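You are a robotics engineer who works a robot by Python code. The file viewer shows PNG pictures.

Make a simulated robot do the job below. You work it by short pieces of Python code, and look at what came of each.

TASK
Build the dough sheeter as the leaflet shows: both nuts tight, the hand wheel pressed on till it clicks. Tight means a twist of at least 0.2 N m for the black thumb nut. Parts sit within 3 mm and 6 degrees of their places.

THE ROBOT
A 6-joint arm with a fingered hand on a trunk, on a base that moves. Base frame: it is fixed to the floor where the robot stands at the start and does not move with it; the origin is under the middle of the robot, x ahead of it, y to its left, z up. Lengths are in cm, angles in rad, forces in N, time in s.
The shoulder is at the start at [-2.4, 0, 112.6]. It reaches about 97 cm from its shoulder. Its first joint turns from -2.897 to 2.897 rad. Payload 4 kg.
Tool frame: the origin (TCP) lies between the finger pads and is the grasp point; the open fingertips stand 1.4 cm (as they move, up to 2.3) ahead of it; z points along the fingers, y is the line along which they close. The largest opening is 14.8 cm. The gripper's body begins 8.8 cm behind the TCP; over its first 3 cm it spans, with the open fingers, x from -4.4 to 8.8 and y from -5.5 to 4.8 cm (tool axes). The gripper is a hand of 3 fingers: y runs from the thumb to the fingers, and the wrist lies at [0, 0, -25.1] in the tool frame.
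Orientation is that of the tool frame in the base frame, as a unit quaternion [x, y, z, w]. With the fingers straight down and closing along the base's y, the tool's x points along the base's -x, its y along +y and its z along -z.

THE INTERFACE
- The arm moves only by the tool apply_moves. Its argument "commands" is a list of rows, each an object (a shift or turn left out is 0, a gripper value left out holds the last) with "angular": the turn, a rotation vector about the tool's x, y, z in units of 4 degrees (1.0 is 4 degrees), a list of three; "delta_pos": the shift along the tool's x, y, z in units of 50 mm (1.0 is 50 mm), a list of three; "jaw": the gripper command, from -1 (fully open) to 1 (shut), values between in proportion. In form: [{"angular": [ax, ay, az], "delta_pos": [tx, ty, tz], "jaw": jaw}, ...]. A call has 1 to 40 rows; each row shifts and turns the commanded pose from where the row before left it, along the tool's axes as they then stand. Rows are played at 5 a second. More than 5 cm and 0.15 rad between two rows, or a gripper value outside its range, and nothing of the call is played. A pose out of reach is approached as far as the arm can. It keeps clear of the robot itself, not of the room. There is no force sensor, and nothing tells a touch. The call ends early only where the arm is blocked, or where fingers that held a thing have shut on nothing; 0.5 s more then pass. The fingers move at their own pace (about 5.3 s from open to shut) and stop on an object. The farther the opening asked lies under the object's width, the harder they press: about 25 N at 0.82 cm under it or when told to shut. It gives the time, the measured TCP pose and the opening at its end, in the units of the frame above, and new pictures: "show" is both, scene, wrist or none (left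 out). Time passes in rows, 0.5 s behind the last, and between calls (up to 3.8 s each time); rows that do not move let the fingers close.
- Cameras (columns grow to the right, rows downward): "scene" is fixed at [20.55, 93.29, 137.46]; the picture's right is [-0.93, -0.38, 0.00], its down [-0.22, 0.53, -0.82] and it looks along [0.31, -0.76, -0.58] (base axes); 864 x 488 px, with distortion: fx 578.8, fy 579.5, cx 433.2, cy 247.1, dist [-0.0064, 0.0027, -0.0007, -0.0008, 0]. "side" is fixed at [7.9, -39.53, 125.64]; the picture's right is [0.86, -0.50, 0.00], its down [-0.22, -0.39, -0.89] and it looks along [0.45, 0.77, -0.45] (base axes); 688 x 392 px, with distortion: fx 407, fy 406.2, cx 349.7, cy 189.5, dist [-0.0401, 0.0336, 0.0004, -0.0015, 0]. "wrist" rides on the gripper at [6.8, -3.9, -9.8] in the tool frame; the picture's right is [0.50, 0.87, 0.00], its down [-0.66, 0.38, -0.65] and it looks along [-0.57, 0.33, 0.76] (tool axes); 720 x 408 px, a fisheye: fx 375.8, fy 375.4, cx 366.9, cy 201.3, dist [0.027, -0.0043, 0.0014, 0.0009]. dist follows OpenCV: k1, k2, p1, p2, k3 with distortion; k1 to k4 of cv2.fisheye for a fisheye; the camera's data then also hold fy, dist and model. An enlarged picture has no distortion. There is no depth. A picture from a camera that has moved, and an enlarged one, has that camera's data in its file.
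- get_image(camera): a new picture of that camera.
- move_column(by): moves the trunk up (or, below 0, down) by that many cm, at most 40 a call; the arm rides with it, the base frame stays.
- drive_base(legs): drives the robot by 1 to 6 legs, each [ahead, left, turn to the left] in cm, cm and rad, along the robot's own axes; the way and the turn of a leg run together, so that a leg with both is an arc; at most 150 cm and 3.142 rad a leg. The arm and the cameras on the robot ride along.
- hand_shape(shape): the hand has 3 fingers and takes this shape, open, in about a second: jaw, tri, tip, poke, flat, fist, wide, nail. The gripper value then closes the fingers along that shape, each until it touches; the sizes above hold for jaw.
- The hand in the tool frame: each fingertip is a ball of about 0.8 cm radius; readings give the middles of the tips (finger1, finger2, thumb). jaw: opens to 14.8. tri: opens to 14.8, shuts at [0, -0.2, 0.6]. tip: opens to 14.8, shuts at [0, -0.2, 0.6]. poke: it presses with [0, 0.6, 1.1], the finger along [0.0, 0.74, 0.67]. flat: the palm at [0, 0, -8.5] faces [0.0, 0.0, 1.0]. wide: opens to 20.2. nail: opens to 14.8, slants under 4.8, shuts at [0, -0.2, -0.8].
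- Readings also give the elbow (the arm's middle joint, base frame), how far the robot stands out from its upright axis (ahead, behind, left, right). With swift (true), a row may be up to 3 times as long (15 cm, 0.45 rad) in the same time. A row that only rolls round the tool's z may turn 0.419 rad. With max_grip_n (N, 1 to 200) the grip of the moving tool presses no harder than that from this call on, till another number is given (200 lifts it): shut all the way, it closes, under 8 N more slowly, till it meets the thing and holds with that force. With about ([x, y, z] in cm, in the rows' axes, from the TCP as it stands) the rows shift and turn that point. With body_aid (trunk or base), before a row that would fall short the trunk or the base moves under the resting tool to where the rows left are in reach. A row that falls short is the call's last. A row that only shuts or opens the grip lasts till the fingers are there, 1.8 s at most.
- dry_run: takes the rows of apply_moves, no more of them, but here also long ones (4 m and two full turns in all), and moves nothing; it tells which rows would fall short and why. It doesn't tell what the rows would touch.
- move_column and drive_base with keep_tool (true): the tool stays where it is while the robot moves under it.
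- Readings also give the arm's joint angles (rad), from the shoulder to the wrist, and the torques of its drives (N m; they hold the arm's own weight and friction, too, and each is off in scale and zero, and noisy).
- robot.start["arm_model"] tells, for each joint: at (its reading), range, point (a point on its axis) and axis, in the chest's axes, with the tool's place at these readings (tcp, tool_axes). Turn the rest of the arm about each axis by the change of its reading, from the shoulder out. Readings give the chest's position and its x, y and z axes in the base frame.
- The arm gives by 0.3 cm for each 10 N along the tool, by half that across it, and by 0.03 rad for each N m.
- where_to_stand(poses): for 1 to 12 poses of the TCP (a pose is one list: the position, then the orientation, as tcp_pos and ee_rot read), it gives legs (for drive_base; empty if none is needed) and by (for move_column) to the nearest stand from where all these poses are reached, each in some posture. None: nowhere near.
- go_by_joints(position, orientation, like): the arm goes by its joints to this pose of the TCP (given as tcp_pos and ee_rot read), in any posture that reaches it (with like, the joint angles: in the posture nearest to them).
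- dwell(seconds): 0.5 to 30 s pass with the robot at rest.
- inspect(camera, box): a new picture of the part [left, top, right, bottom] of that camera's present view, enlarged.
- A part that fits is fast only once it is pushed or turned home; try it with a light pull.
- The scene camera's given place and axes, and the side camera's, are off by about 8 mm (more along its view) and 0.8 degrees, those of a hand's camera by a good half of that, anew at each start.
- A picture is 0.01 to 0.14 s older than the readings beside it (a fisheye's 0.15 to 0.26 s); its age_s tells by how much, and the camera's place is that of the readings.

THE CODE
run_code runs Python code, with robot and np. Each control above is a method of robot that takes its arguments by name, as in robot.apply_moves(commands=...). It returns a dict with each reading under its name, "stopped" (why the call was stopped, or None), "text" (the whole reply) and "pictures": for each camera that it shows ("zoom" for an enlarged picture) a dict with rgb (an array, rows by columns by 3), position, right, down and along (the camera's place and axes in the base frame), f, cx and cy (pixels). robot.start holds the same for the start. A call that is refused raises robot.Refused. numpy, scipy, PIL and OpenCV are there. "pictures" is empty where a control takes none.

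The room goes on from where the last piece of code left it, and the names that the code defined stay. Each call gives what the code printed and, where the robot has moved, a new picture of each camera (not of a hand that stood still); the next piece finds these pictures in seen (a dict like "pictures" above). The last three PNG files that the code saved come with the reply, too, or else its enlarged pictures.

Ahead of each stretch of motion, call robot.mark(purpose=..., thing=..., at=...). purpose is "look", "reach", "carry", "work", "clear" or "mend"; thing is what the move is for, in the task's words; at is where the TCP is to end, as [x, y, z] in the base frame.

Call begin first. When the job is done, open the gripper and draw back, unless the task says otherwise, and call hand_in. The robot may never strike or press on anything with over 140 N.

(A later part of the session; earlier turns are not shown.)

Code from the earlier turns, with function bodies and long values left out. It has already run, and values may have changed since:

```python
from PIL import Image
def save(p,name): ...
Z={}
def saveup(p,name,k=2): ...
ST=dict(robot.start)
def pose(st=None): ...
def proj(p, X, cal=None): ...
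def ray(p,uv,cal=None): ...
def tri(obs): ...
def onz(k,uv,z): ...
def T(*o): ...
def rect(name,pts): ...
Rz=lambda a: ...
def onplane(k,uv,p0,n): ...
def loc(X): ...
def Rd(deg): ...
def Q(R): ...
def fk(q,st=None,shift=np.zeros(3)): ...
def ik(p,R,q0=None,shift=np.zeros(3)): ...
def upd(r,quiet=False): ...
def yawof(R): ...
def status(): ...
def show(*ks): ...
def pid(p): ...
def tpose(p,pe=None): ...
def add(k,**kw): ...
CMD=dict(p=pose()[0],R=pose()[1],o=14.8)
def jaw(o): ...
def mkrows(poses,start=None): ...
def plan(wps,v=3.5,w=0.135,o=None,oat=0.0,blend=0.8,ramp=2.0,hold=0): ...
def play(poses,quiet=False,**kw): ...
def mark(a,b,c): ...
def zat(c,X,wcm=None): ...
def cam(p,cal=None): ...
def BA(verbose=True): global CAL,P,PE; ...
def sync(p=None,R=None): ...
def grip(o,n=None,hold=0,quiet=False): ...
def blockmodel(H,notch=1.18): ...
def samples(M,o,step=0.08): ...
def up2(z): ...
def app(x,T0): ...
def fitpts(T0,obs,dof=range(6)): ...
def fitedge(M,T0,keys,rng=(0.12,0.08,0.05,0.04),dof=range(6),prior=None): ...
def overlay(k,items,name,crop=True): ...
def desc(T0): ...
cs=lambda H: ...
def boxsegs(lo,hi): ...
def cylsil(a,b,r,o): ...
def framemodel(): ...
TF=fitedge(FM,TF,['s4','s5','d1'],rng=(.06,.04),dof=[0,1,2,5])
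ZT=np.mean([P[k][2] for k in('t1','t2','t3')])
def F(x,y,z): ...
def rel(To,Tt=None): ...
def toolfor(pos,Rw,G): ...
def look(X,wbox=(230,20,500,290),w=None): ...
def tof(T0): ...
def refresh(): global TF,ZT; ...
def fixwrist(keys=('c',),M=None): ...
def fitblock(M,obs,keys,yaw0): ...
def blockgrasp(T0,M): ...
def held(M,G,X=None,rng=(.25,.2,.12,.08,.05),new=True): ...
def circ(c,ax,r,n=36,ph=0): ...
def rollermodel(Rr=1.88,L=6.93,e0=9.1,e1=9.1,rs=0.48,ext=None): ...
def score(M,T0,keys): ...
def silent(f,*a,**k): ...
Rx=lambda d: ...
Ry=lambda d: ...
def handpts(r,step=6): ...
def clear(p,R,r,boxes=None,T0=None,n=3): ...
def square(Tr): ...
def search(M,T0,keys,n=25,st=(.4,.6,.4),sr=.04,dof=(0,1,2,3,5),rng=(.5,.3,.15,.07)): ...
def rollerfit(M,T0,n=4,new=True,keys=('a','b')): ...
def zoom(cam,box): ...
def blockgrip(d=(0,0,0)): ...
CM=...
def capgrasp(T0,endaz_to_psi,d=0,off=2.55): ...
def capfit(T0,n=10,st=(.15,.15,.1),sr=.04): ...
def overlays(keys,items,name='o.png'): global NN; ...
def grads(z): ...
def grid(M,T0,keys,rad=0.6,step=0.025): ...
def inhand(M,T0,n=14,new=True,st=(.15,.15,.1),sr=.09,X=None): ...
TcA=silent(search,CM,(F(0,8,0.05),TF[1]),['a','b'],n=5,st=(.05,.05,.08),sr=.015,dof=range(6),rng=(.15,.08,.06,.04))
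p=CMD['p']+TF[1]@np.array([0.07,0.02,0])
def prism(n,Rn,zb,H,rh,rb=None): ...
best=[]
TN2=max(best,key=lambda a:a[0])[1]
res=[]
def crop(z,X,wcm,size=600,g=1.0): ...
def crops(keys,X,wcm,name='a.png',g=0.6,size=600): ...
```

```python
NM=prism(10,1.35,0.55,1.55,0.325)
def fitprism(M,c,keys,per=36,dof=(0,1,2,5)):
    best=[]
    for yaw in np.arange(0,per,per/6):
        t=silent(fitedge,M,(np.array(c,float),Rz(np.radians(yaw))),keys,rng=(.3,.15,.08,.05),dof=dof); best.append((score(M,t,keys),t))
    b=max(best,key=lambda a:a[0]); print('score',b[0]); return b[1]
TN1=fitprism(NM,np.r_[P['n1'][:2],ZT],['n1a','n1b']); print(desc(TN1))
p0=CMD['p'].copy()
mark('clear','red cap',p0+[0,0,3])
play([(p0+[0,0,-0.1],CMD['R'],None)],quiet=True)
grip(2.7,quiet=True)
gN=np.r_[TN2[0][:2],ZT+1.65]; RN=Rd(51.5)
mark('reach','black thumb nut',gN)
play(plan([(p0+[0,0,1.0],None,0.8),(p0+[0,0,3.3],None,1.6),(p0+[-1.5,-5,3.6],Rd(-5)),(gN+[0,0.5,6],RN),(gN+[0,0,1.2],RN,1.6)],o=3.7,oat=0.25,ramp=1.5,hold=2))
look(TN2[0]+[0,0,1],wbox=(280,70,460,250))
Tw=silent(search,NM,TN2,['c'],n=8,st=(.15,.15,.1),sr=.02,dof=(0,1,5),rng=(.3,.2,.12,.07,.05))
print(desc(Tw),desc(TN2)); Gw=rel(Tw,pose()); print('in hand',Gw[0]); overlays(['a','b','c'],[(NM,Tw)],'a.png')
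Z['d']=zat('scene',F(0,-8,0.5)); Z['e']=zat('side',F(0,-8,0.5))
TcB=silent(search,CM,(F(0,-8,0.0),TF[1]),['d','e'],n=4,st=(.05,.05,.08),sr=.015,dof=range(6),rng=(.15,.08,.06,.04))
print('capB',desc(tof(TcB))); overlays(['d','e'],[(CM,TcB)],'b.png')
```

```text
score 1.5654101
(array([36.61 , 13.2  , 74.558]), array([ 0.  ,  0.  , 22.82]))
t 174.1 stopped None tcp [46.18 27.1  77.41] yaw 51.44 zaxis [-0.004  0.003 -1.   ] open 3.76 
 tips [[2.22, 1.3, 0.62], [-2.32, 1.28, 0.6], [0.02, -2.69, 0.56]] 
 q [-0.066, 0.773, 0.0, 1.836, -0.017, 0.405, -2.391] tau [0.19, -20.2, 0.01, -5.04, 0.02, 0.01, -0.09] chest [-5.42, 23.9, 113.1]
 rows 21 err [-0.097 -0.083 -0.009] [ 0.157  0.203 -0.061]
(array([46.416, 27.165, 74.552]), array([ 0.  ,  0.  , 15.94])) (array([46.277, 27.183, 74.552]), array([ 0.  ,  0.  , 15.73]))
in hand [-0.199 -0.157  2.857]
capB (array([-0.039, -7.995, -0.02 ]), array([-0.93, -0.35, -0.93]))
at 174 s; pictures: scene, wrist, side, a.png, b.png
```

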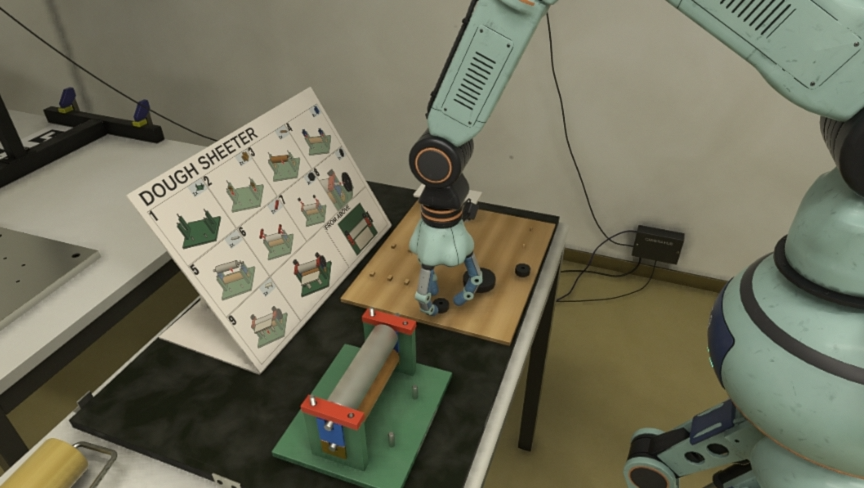

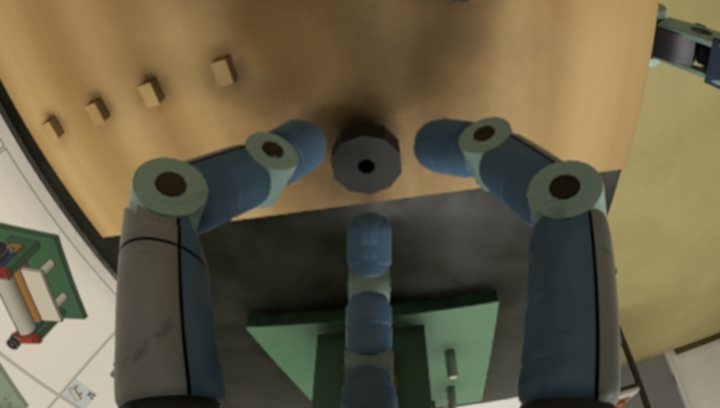

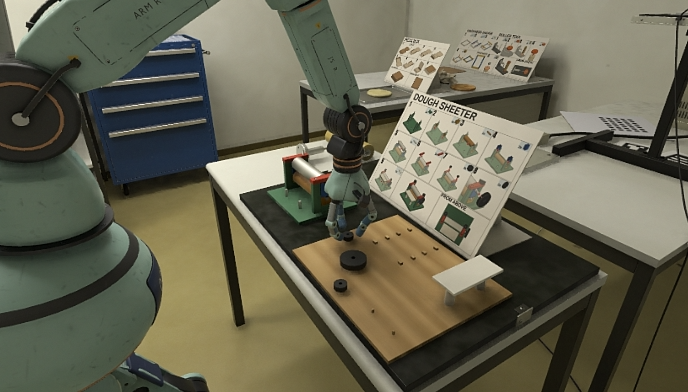

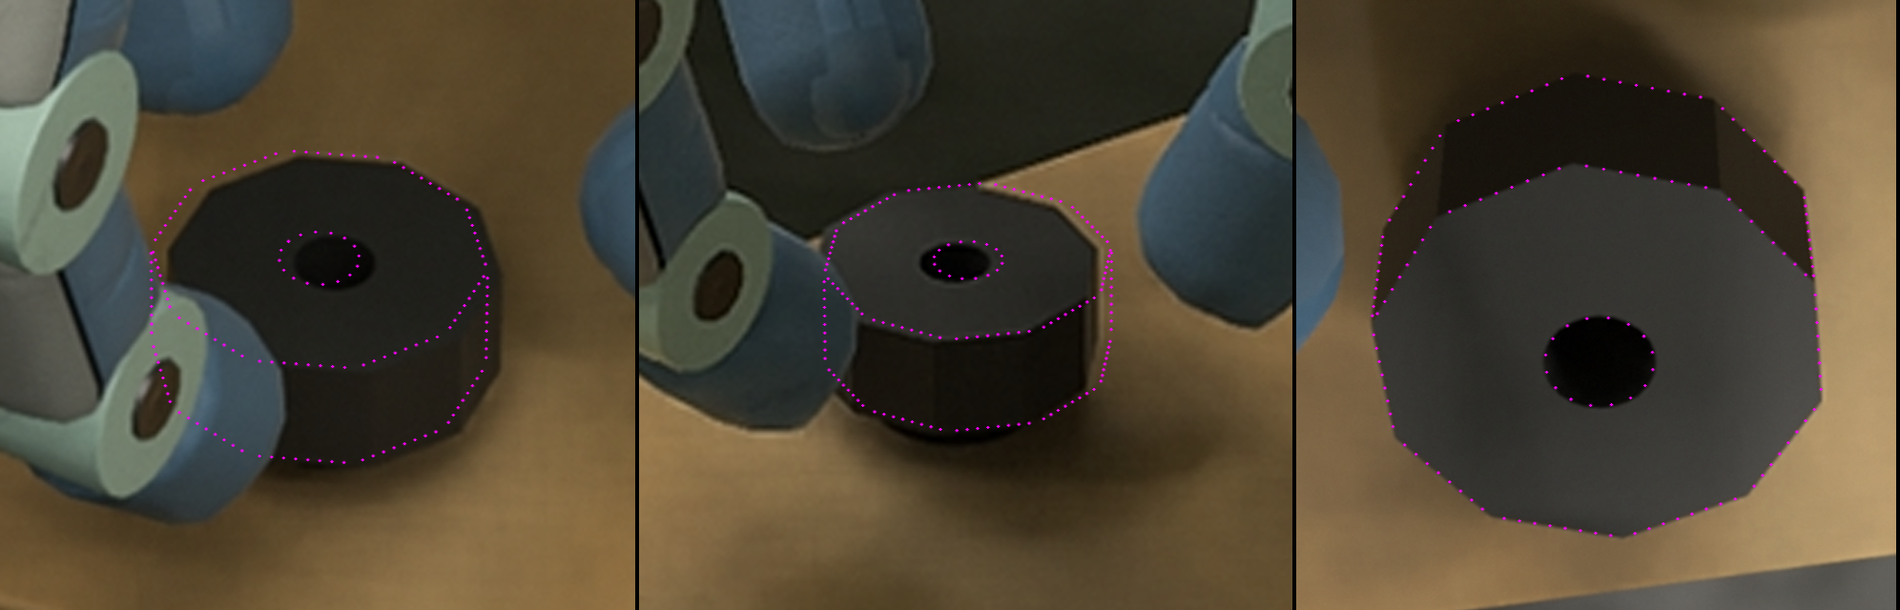

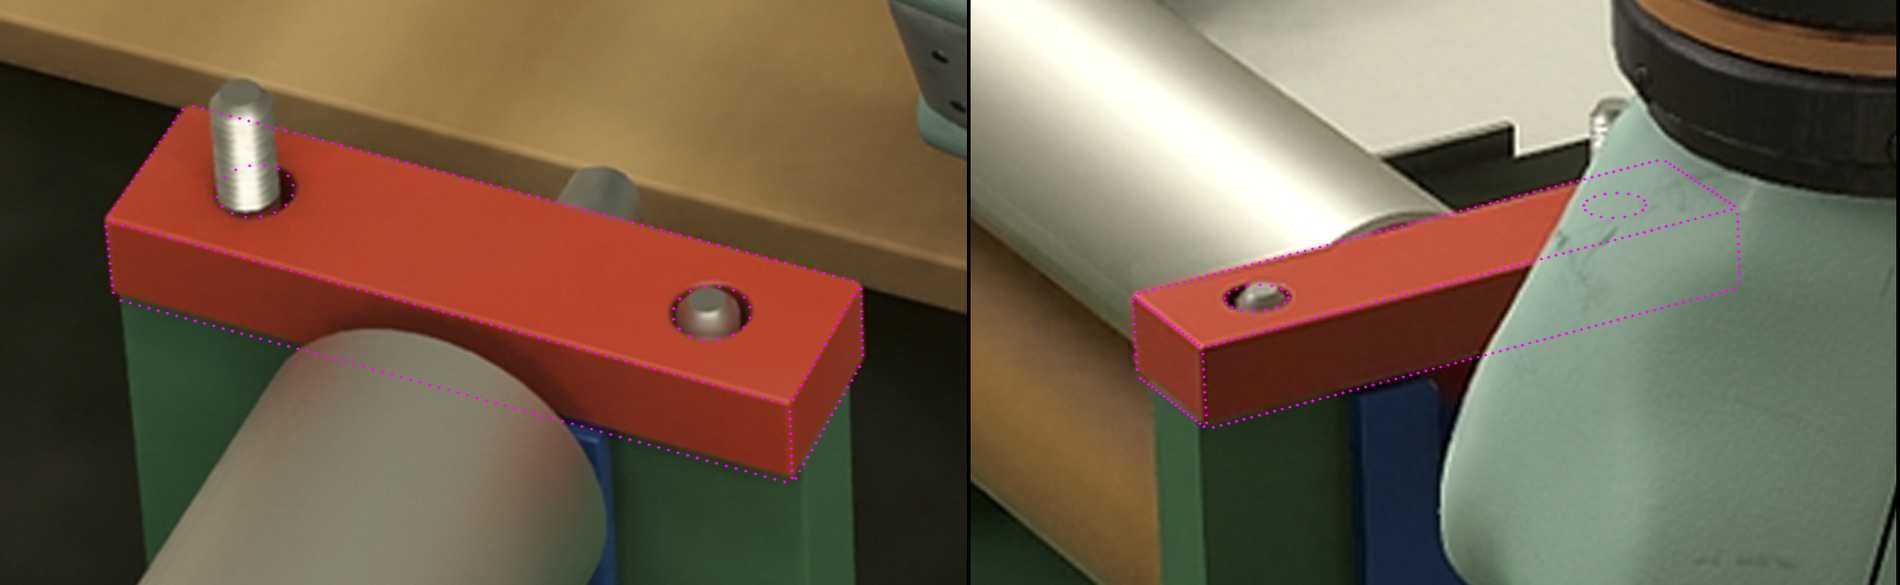

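```python
gN2=gN+CMD['R']@np.array([-0.15,-0.14,0])
play(plan([(gN2,None)],v=0.7,ramp=1),quiet=True)
grip(0,10,hold=2)
NB=(280,90,460,270)
look(TN2[0]+[0,0,1],wbox=NB)
Tw=silent(search,NM,TN2,['c'],n=8,st=(.15,.15,.1),sr=.03,dof=range(6),rng=(.3,.2,.12,.07,.05))
Tf=silent(search,NM,TN2,['a','b'],n=6,st=(.05,.05,.05),sr=.03,dof=range(6),rng=(.15,.1,.07,.05))
print(desc(Tw),desc(Tf)); print('in hand (reading)',desc(rel(Tw,pose())),'fixed vs CMD',desc(rel(Tf))); overlays(['a','b'],[(NM,Tf)],'a.png'); overlays(['c'],[(NM,Tw)],'b.png')
```

```text
t 176.6 stopped None tcp [46.56 26.97 76.1 ] yaw 51.44 zaxis [-0.004  0.    -1.   ] open 2.33 
 tips [[1.76, 0.98, 0.46], [-1.54, 0.9, 0.49], [-0.03, -1.71, 0.5]] 
 q [-0.065, 0.805, 0.0, 1.815, -0.017, 0.393, -2.393] tau [-0.37, -21.07, 0.04, -4.65, -0.06, 0.09, -0.05] chest [-5.42, 23.9, 113.1]
(array([46.348, 27.319, 74.717]), array([-0.19, -0.48, 14.32])) (array([46.284, 27.264, 74.618]), array([-0.03, -0.3 , 13.89]))
in hand (reading) (array([-0.145,  0.379,  1.384]), array([ 179.74,    0.73, -142.88])) fixed vs CMD (array([0.082, 0.185, 1.601]), array([ 179.97,    0.3 , -142.39]))
at 177 s; pictures: scene, wrist, side, a.png, b.png
```

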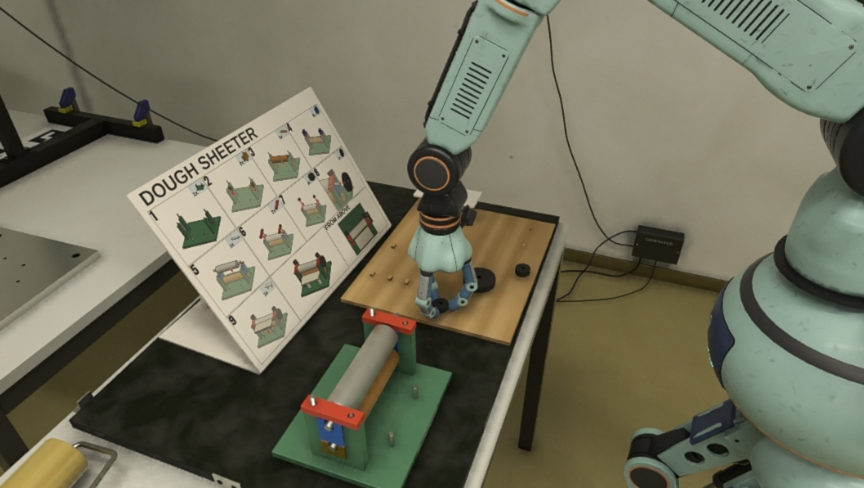

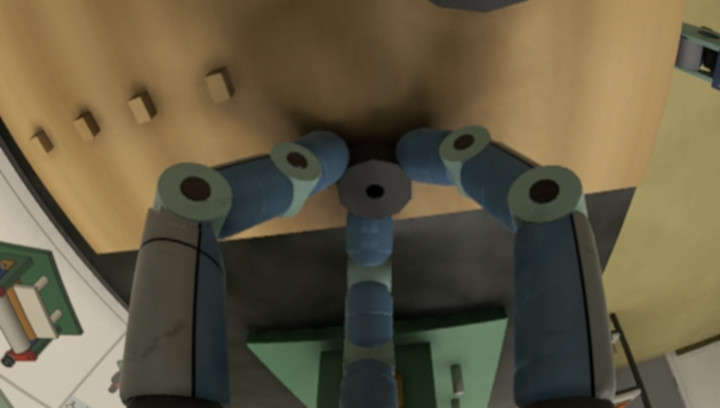

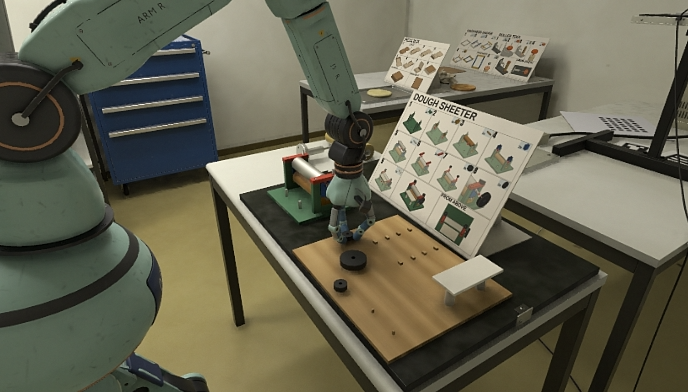

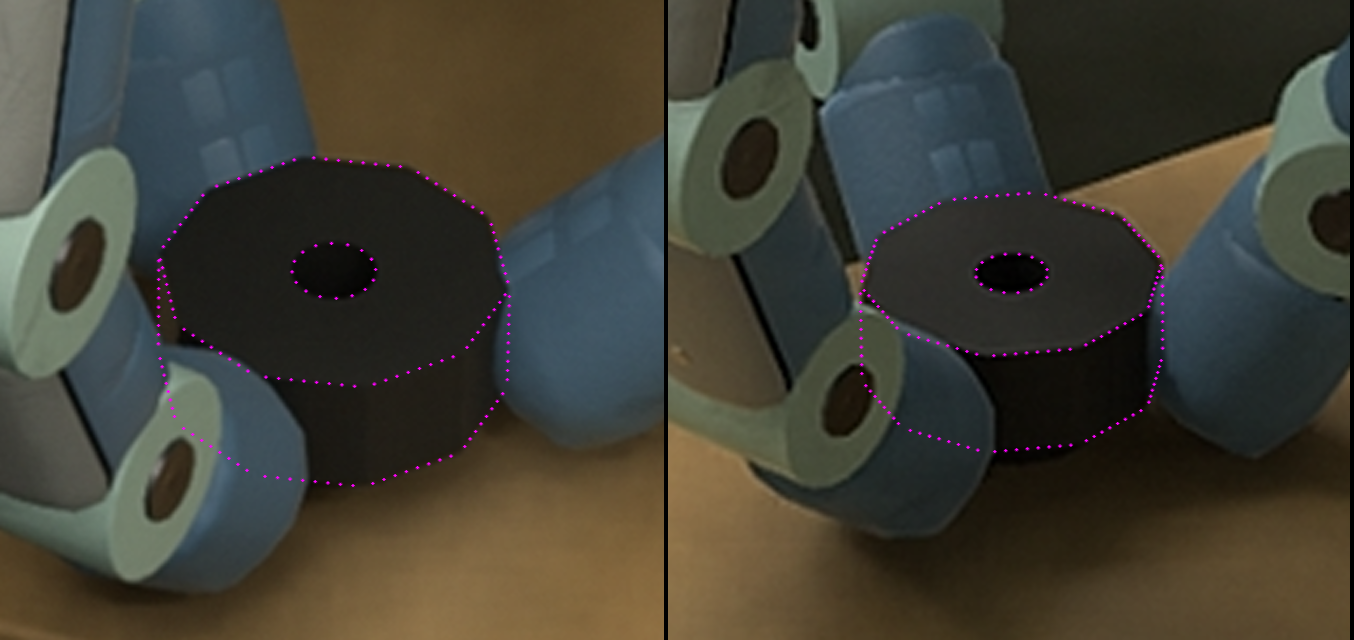

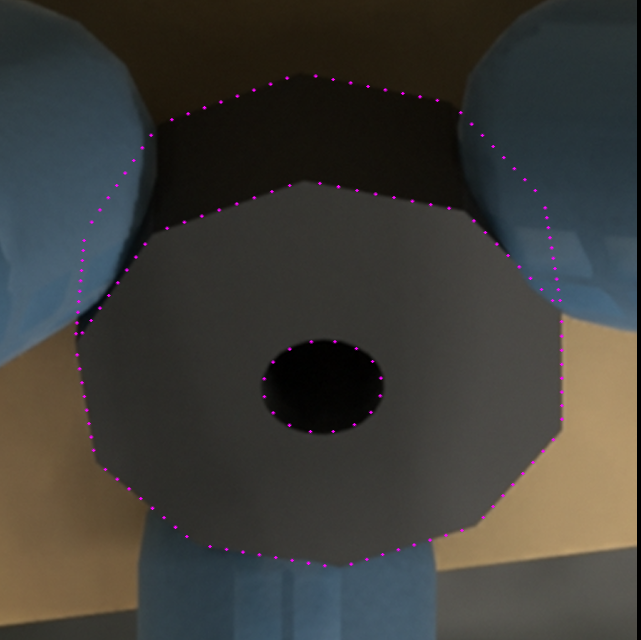

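```python
print(desc(rel(Tw)))
tp=np.array(ST['fingertips'])[:,:2]
def ccen(tp):
    A=2*(tp[1:]-tp[0]); b=(tp[1:]**2).sum(1)-(tp[0]**2).sum(); c=np.linalg.solve(A,b); return c,np.linalg.norm(tp[0]-c)
print(ccen(tp))
# far stud exact place
Z['d']=zat('scene',F(2.39,7.95,1.8)); Z['e']=zat('side',F(2.39,7.95,1.8))
def studfn(o): return cylsil((0,0,1.25),(0,0,2.05),0.3,o)
STM=dict(S=np.zeros((0,2,3)),B=[],fn=studfn)
TSL=fitedge(STM,(F(2.39,7.95,0),TF[1]),['d','e'],rng=(.1,.06,.04),dof=(0,1)); print(desc(tof(TSL))); overlays(['d','e'],[(STM,TSL)],'a.png')
```

```text
(array([-0.001,  0.169,  1.502]), array([ 179.81,    0.48, -142.82]))
(array([0.13 , 0.124]), np.float64(1.8411839478505736))
 edge n [18, 9] med 0.11
(array([2.387, 7.988, 0.   ]), array([0., 0., 0.]))
at 177 s; pictures: a.png
```

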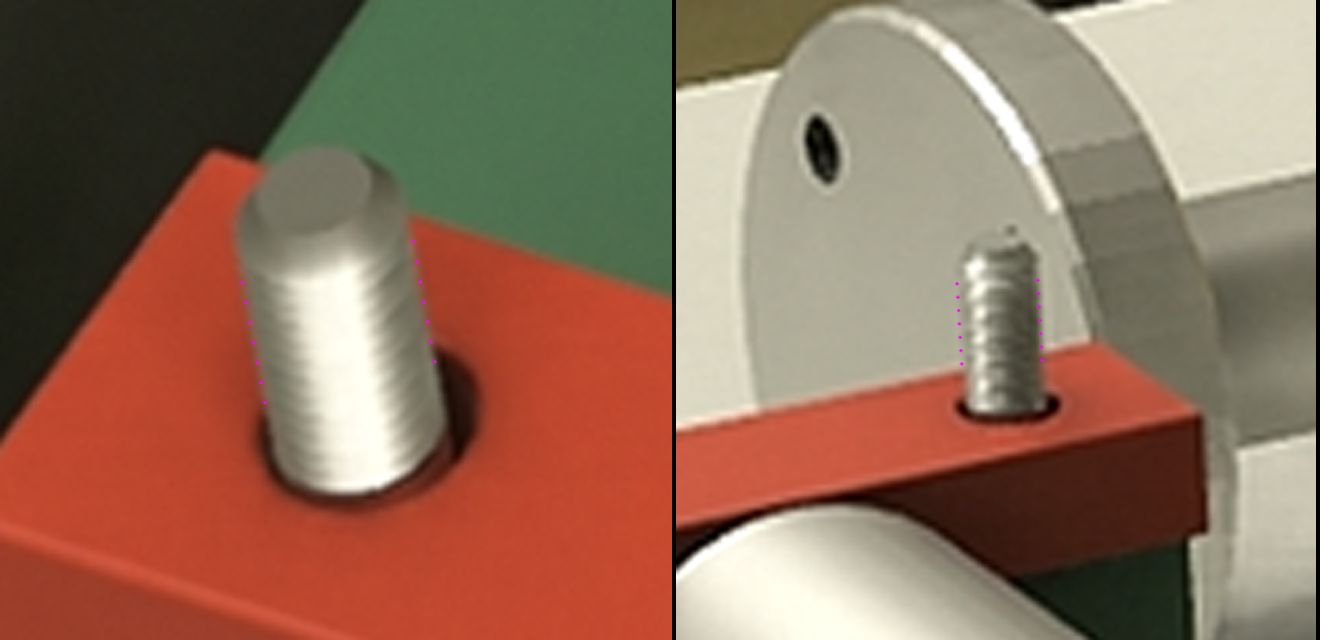

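```python
def studfn(o): return cylsil((0,0,1.25),(0,0,2.05),0.288,o)
STM['fn']=studfn
TSL=fitedge(STM,(F(2.40,7.95,0),TF[1]),['d','e'],rng=(.05,.03),dof=(0,1)); print(desc(tof(TSL)))
SL=np.array([2.397,7.965])
G=rel(Tf); Rn_=Rz(np.radians(-10))@Tf[1]
pt,Rt=toolfor(F(*SL,2.7),Rn_,G); Rt=Rd(41.5); pt=F(*SL,2.7)-Rt@G[0]+[0.2,0.12,0]
mark('carry','black thumb nut',pt+[0,0,-0.5])
p0=CMD['p'].copy()
play(plan([(p0+[0,0,1.5],None,1.0),(p0+[0.8,3,11.5],None),((48.5,40,89.3),Rt),(pt+[0,-1.5,1.6],Rt),(pt,Rt,1.0)],hold=2))
def nutfit(T0,n=6,rad=0.5,dof=range(6)):
    look(T0[0]+[0,0,0.5],wbox=NB)
    Tw=silent(search,NM,T0,['c'],n=n,st=(.1,.1,.1),sr=.03,dof=range(6),rng=(.3,.2,.12,.07,.05))
    Tf=grid(NM,Tw,['a','b'],rad=rad); Tf=silent(search,NM,Tf,['a','b'],n=5,st=(.02,.02,.02),sr=.01,dof=dof,rng=(.1,.07,.05,.04))
    for nm,t in (('wrist',Tw),('fixed',Tf)): print(nm,'frame',desc(tof(t)),'hand',desc(rel(t)))
    overlays(['a','b'],[(NM,Tf)],'a.png'); overlays(['c'],[(NM,Tw)],'b.png'); return Tf,Tw
Gw=rel(Tw,(p0,RN))
Tn,Tw=nutfit((CMD['p']+CMD['R']@Gw[0],CMD['R']@Gw[1]))
```

```text
edge n [18, 18] med 0.85
(array([2.407, 7.963, 0.   ]), array([0., 0., 0.]))
t 180.7 stopped None tcp [49.98 57.46 87.34] yaw 41.69 zaxis [-0.005 -0.004 -1.   ] open 2.27 
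 tips [[1.56, 0.9, 0.46], [-1.54, 0.9, 0.49], [-0.03, -1.71, 0.5]] 
 q [-0.576, 0.85, 0.0, 1.279, -0.091, 0.911, -1.672] tau [-1.45, -24.24, 0.11, -6.33, -0.01, 0.08, -0.04] chest [-5.42, 23.9, 113.1]
 rows 19 err [-0.16  -0.159 -0.219] [-0.229  0.281  0.189]
wrist frame (array([2.676, 8.137, 2.781]), array([1.05, 0.11, 2.94])) hand (array([-0.014,  0.187,  1.519]), array([-178.95,   -0.11, -144.06]))
fixed frame (array([2.455, 7.958, 2.658]), array([0.94, 0.57, 3.23])) hand (array([0.27 , 0.185, 1.643]), array([-179.06,   -0.57, -144.35]))
at 181 s; pictures: scene, wrist, side, a.png, b.png
```

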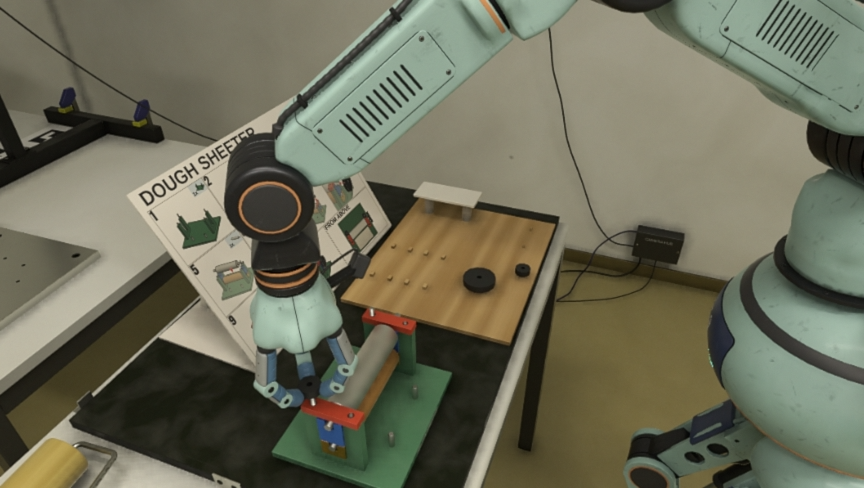

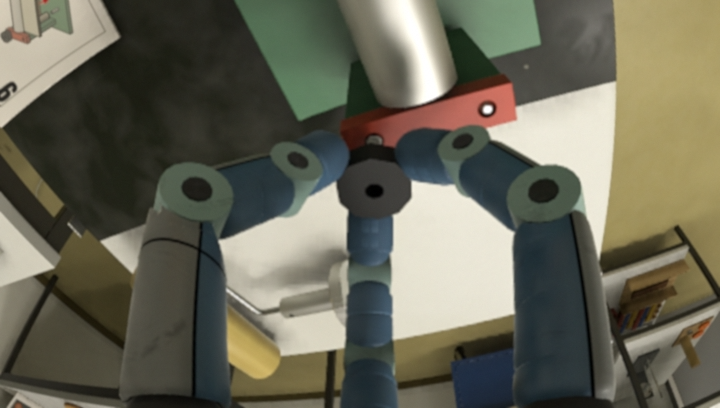

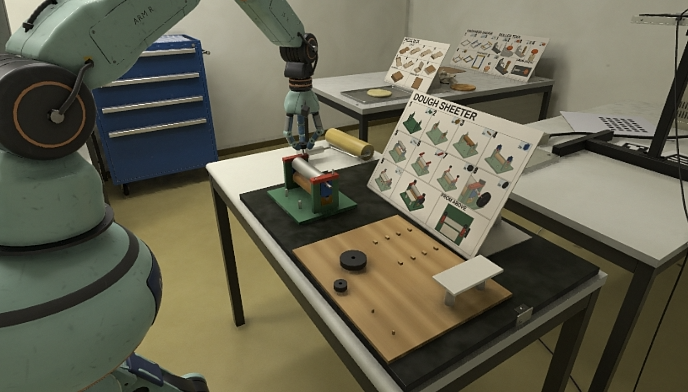

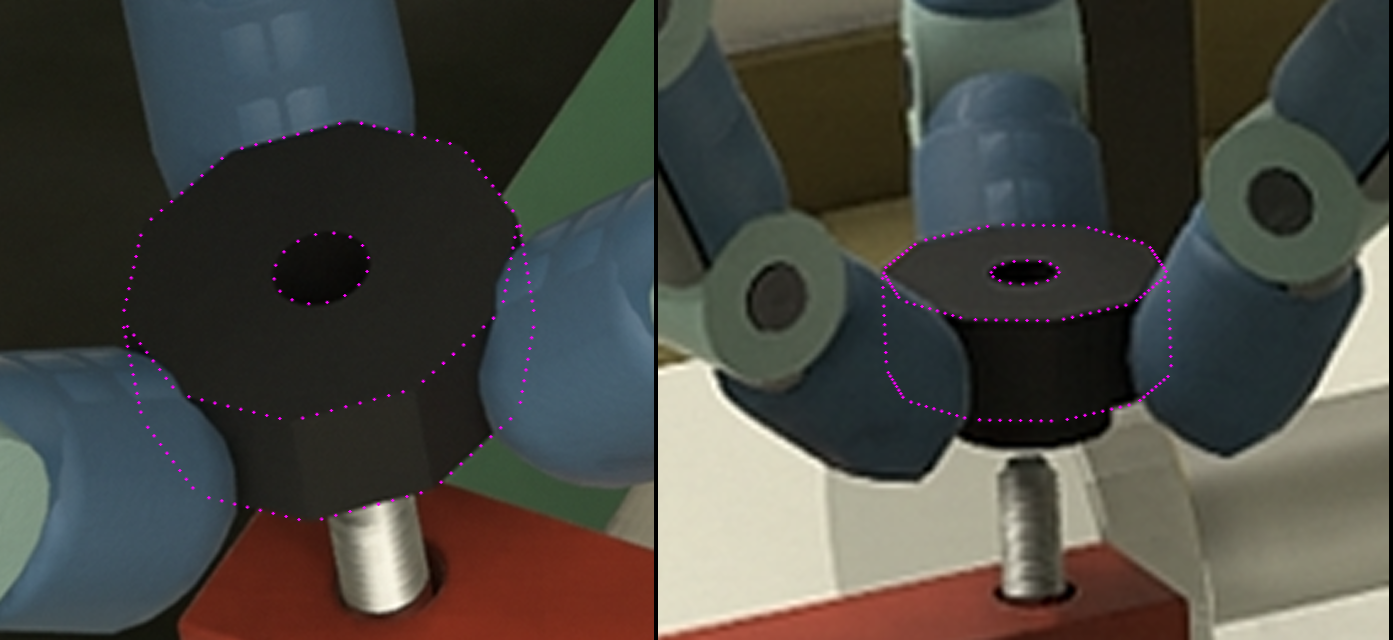

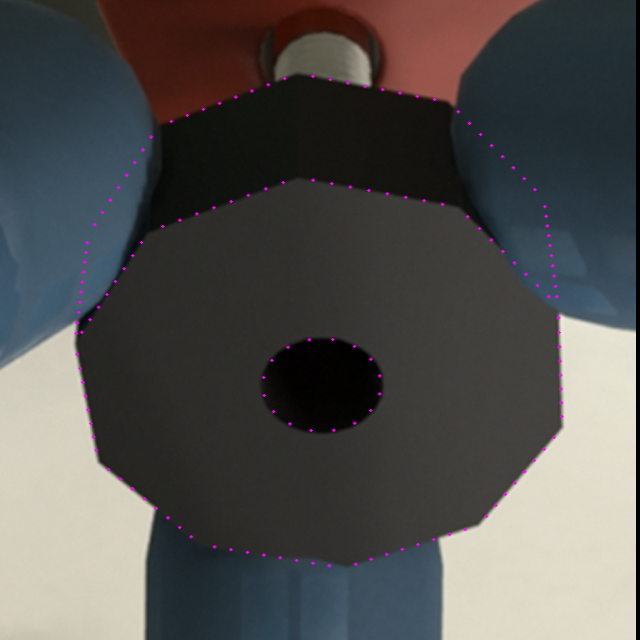

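```python
p=CMD['p']+TF[1]@np.array([-0.05,0.0,0])
tau0=np.array(ST['joint torques'])
play(plan([(p+[0,0,-0.2],None),(p+[0,0,-0.75],None)],v=0.22,ramp=1,blend=0.3,hold=1))
Tn,Tw=nutfit((CMD['p']+CMD['R']@Gw[0],CMD['R']@Gw[1]))
for rows,kw in (([{'angular':[0,0,5.9],'delta_pos':[0,0,0.002]}],{}),([{'angular':[0,0,5.9]}],{'about':[0.05,0.15,0]})):
    try: print(robot.dry_run(commands=rows,**kw)['text'][:600])
    except Exception as e: print('ERR',e)
```

```text
t 182.0 stopped None tcp [49.91 57.5  86.79] yaw 41.69 zaxis [-0.005 -0.004 -1.   ] open 2.22 
 tips [[1.56, 0.9, 0.46], [-1.54, 0.9, 0.49], [0.03, -1.68, 0.56]] 
 q [-0.576, 0.86, 0.0, 1.279, -0.093, 0.901, -1.67] tau [-1.89, -24.04, 0.08, -6.86, 0.08, -0.02, -0.07] chest [-5.42, 23.9, 113.1]
 rows 6 err [-0.18  -0.117 -0.019] [-0.229  0.281  0.189]
wrist frame (array([2.614, 8.148, 2.035]), array([1.11, 0.89, 2.08])) hand (array([-0.011,  0.203,  1.516]), array([-178.89,   -0.89, -143.2 ]))
fixed frame (array([2.41 , 8.04 , 2.005]), array([0.84, 1.22, 2.25])) hand (array([0.216, 0.247, 1.546]), array([-179.16,   -1.22, -143.37]))
every row is in reach
fingertips at the last pose, as now bent (base frame): [[48.2, 57.9, 86.2], [51.2, 58.9, 86.2], [50.5, 55.9, 86.1]]
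every row is in reach
fingertips at the last pose, as now bent (base frame): [[48.2, 57.8, 86.2], [51.2, 58.8, 86.2], [50.5, 55.9, 86.1]]
at 182 s; pictures: scene, wrist, side, a.png, b.png
```

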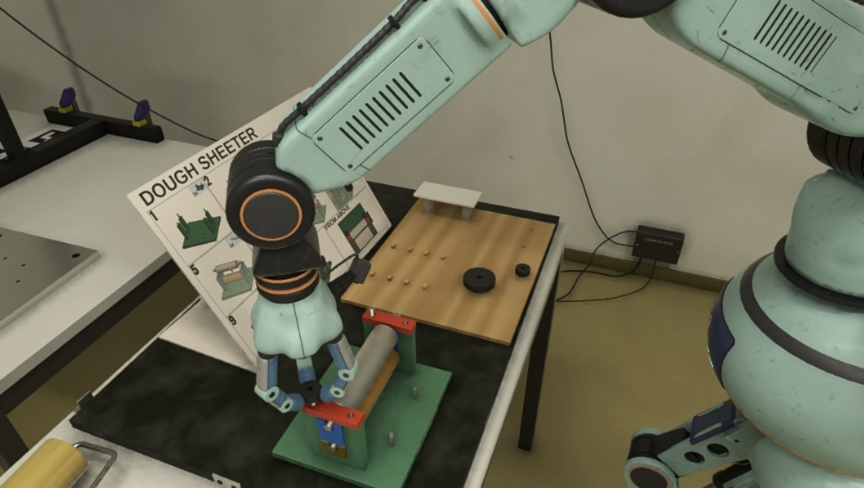

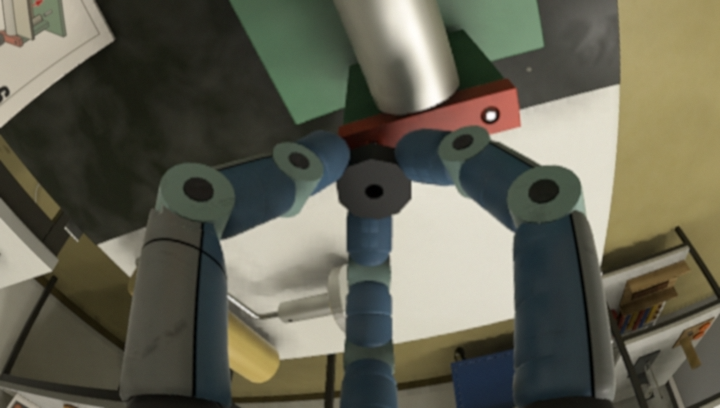

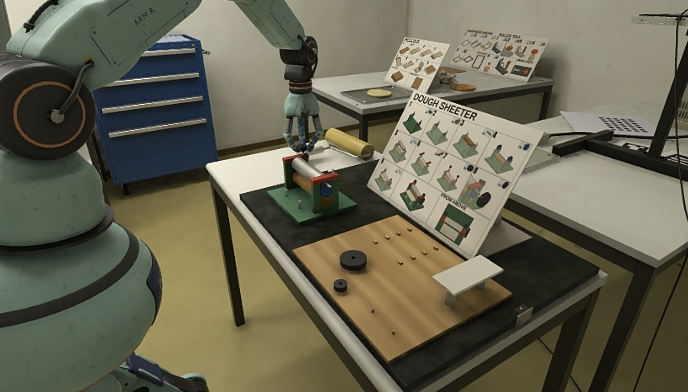

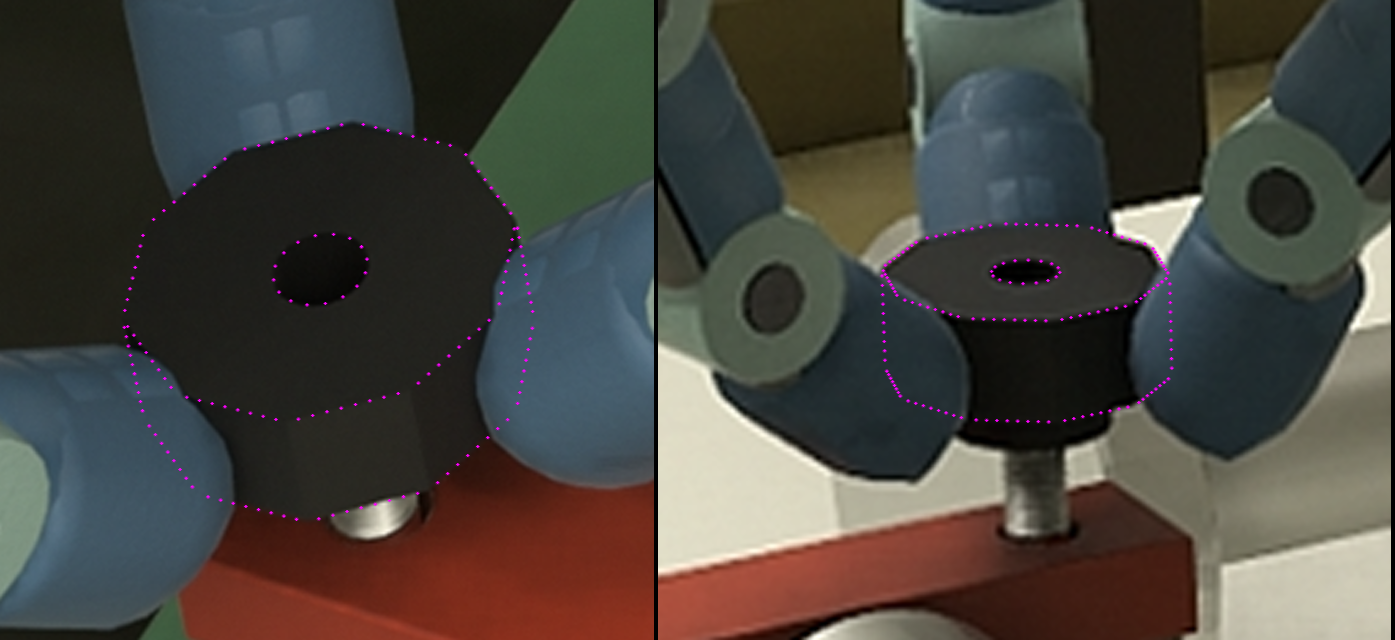

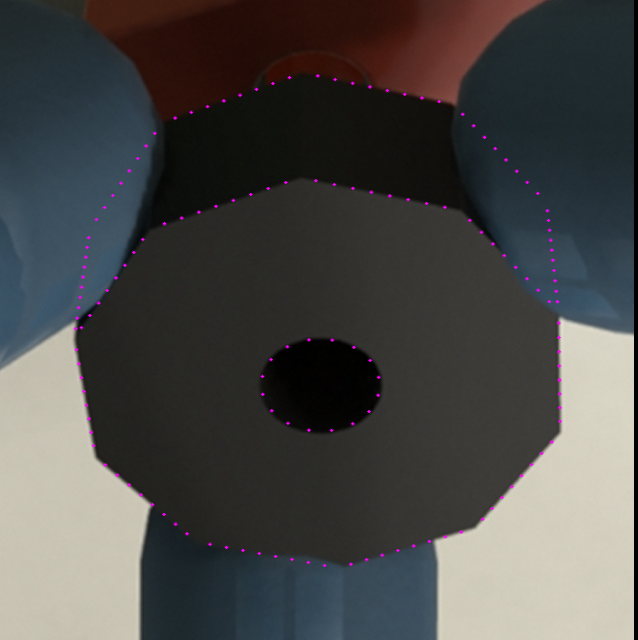

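```python
p=CMD['p']+TF[1]@np.array([0,-0.05,-0.3])
mark('work','black thumb nut',p)
play(plan([(p,None)],v=0.2,ramp=1,blend=0.3,hold=1))
Tn,Tw=nutfit((CMD['p']+CMD['R']@Gw[0],CMD['R']@Gw[1]))
t=silent(fitedge,CM,TcA,['a','b'],rng=(.12,.06,.04),dof=(0,1,2,5)); print('cap',desc(tof(t)),desc(tof(TcA)))
```

```text
t 183.0 stopped None tcp [49.85 57.53 86.43] yaw 41.69 zaxis [-0.005 -0.004 -1.   ] open 2.22 
 tips [[1.56, 0.9, 0.46], [-1.54, 0.9, 0.49], [0.03, -1.68, 0.56]] 
 q [-0.576, 0.866, 0.0, 1.279, -0.093, 0.895, -1.67] tau [-1.64, -23.81, 0.04, -6.58, -0.03, 0.02, -0.05] chest [-5.41, 23.9, 113.1]
 rows 4 err [-0.243 -0.037 -0.079] [-0.229  0.281  0.189]
wrist frame (array([2.617, 8.105, 1.732]), array([1.27, 0.8 , 2.05])) hand (array([-0.018,  0.206,  1.519]), array([-178.73,   -0.8 , -143.17]))
fixed frame (array([2.381, 8.051, 1.651]), array([0.97, 1.13, 2.08])) hand (array([0.199, 0.313, 1.599]), array([-179.03,   -1.13, -143.2 ]))
cap (array([-0.012,  7.936, -0.017]), array([ 0.25, -0.07, -1.23])) (array([ 0.013,  7.935, -0.017]), array([ 0.25, -0.07, -1.31]))
at 183 s; pictures: scene, wrist, side, a.png, b.png
```

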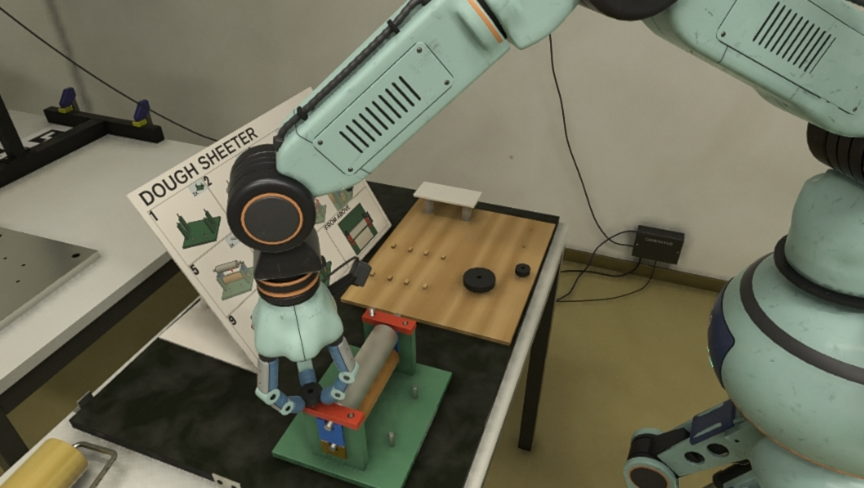

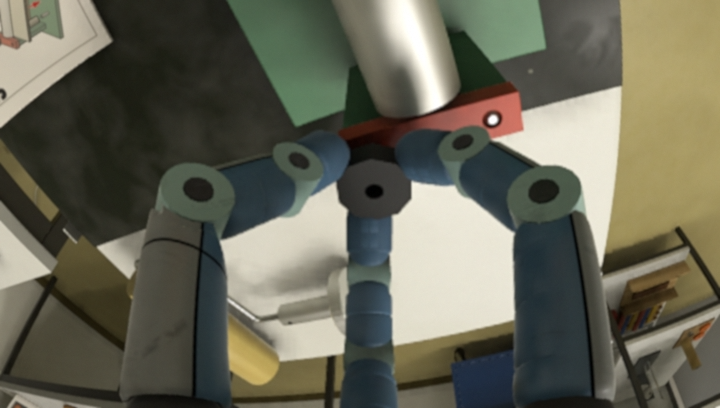

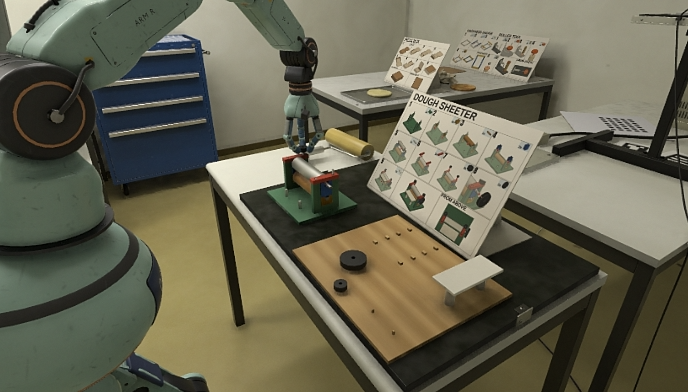

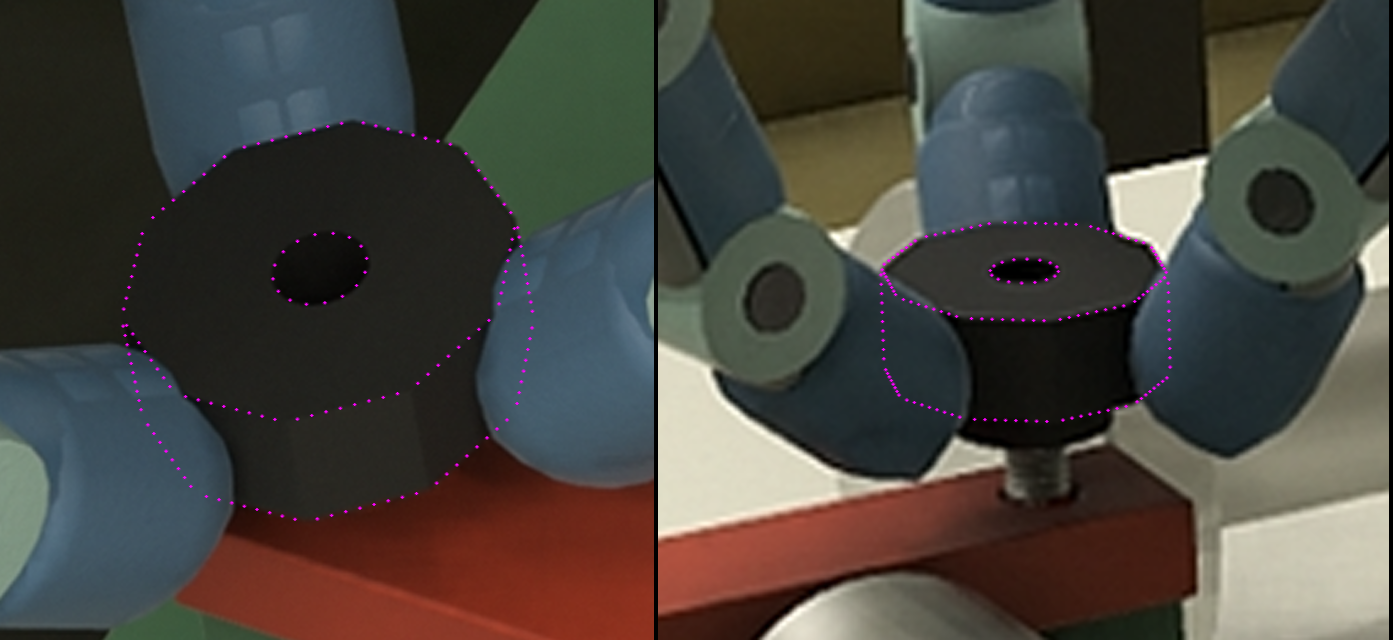

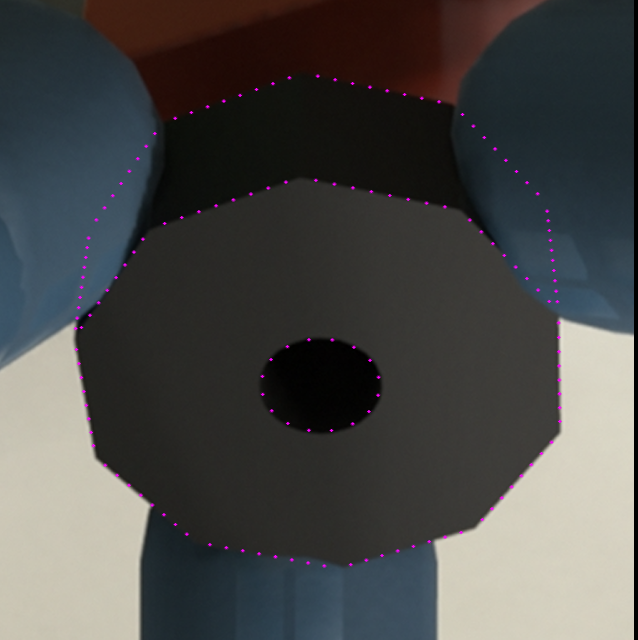

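```python
p=CMD['p']+TF[1]@np.array([0.01,-0.07,-0.45])
play(plan([(p,None)],v=0.2,ramp=1,blend=0.3,hold=1))
Tn,Tw=nutfit((CMD['p']+CMD['R']@Gw[0],CMD['R']@Gw[1]))
```

```text
t 184.1 stopped None tcp [49.97 57.42 86.09] yaw 41.69 zaxis [-0.005 -0.004 -1.   ] open 2.23 
 tips [[1.56, 0.9, 0.46], [-1.54, 0.9, 0.49], [0.03, -1.68, 0.56]] 
 q [-0.574, 0.871, 0.0, 1.281, -0.093, 0.887, -1.672] tau [-1.35, -23.32, -0.13, -6.32, -0.1, 0.08, -0.01] chest [-5.43, 23.9, 113.1]
 rows 5 err [-0.136 -0.077  0.031] [-0.229  0.281  0.189]
wrist frame (array([2.62 , 8.035, 1.299]), array([0.42, 0.07, 1.94])) hand (array([-0.013,  0.211,  1.501]), array([-179.58,   -0.07, -143.06]))
fixed frame (array([2.402, 7.971, 1.247]), array([0.28, 0.2 , 2.13])) hand (array([0.197, 0.298, 1.554]), array([-179.72,   -0.2 , -143.25]))
at 184 s; pictures: scene, wrist, side, a.png, b.png
```

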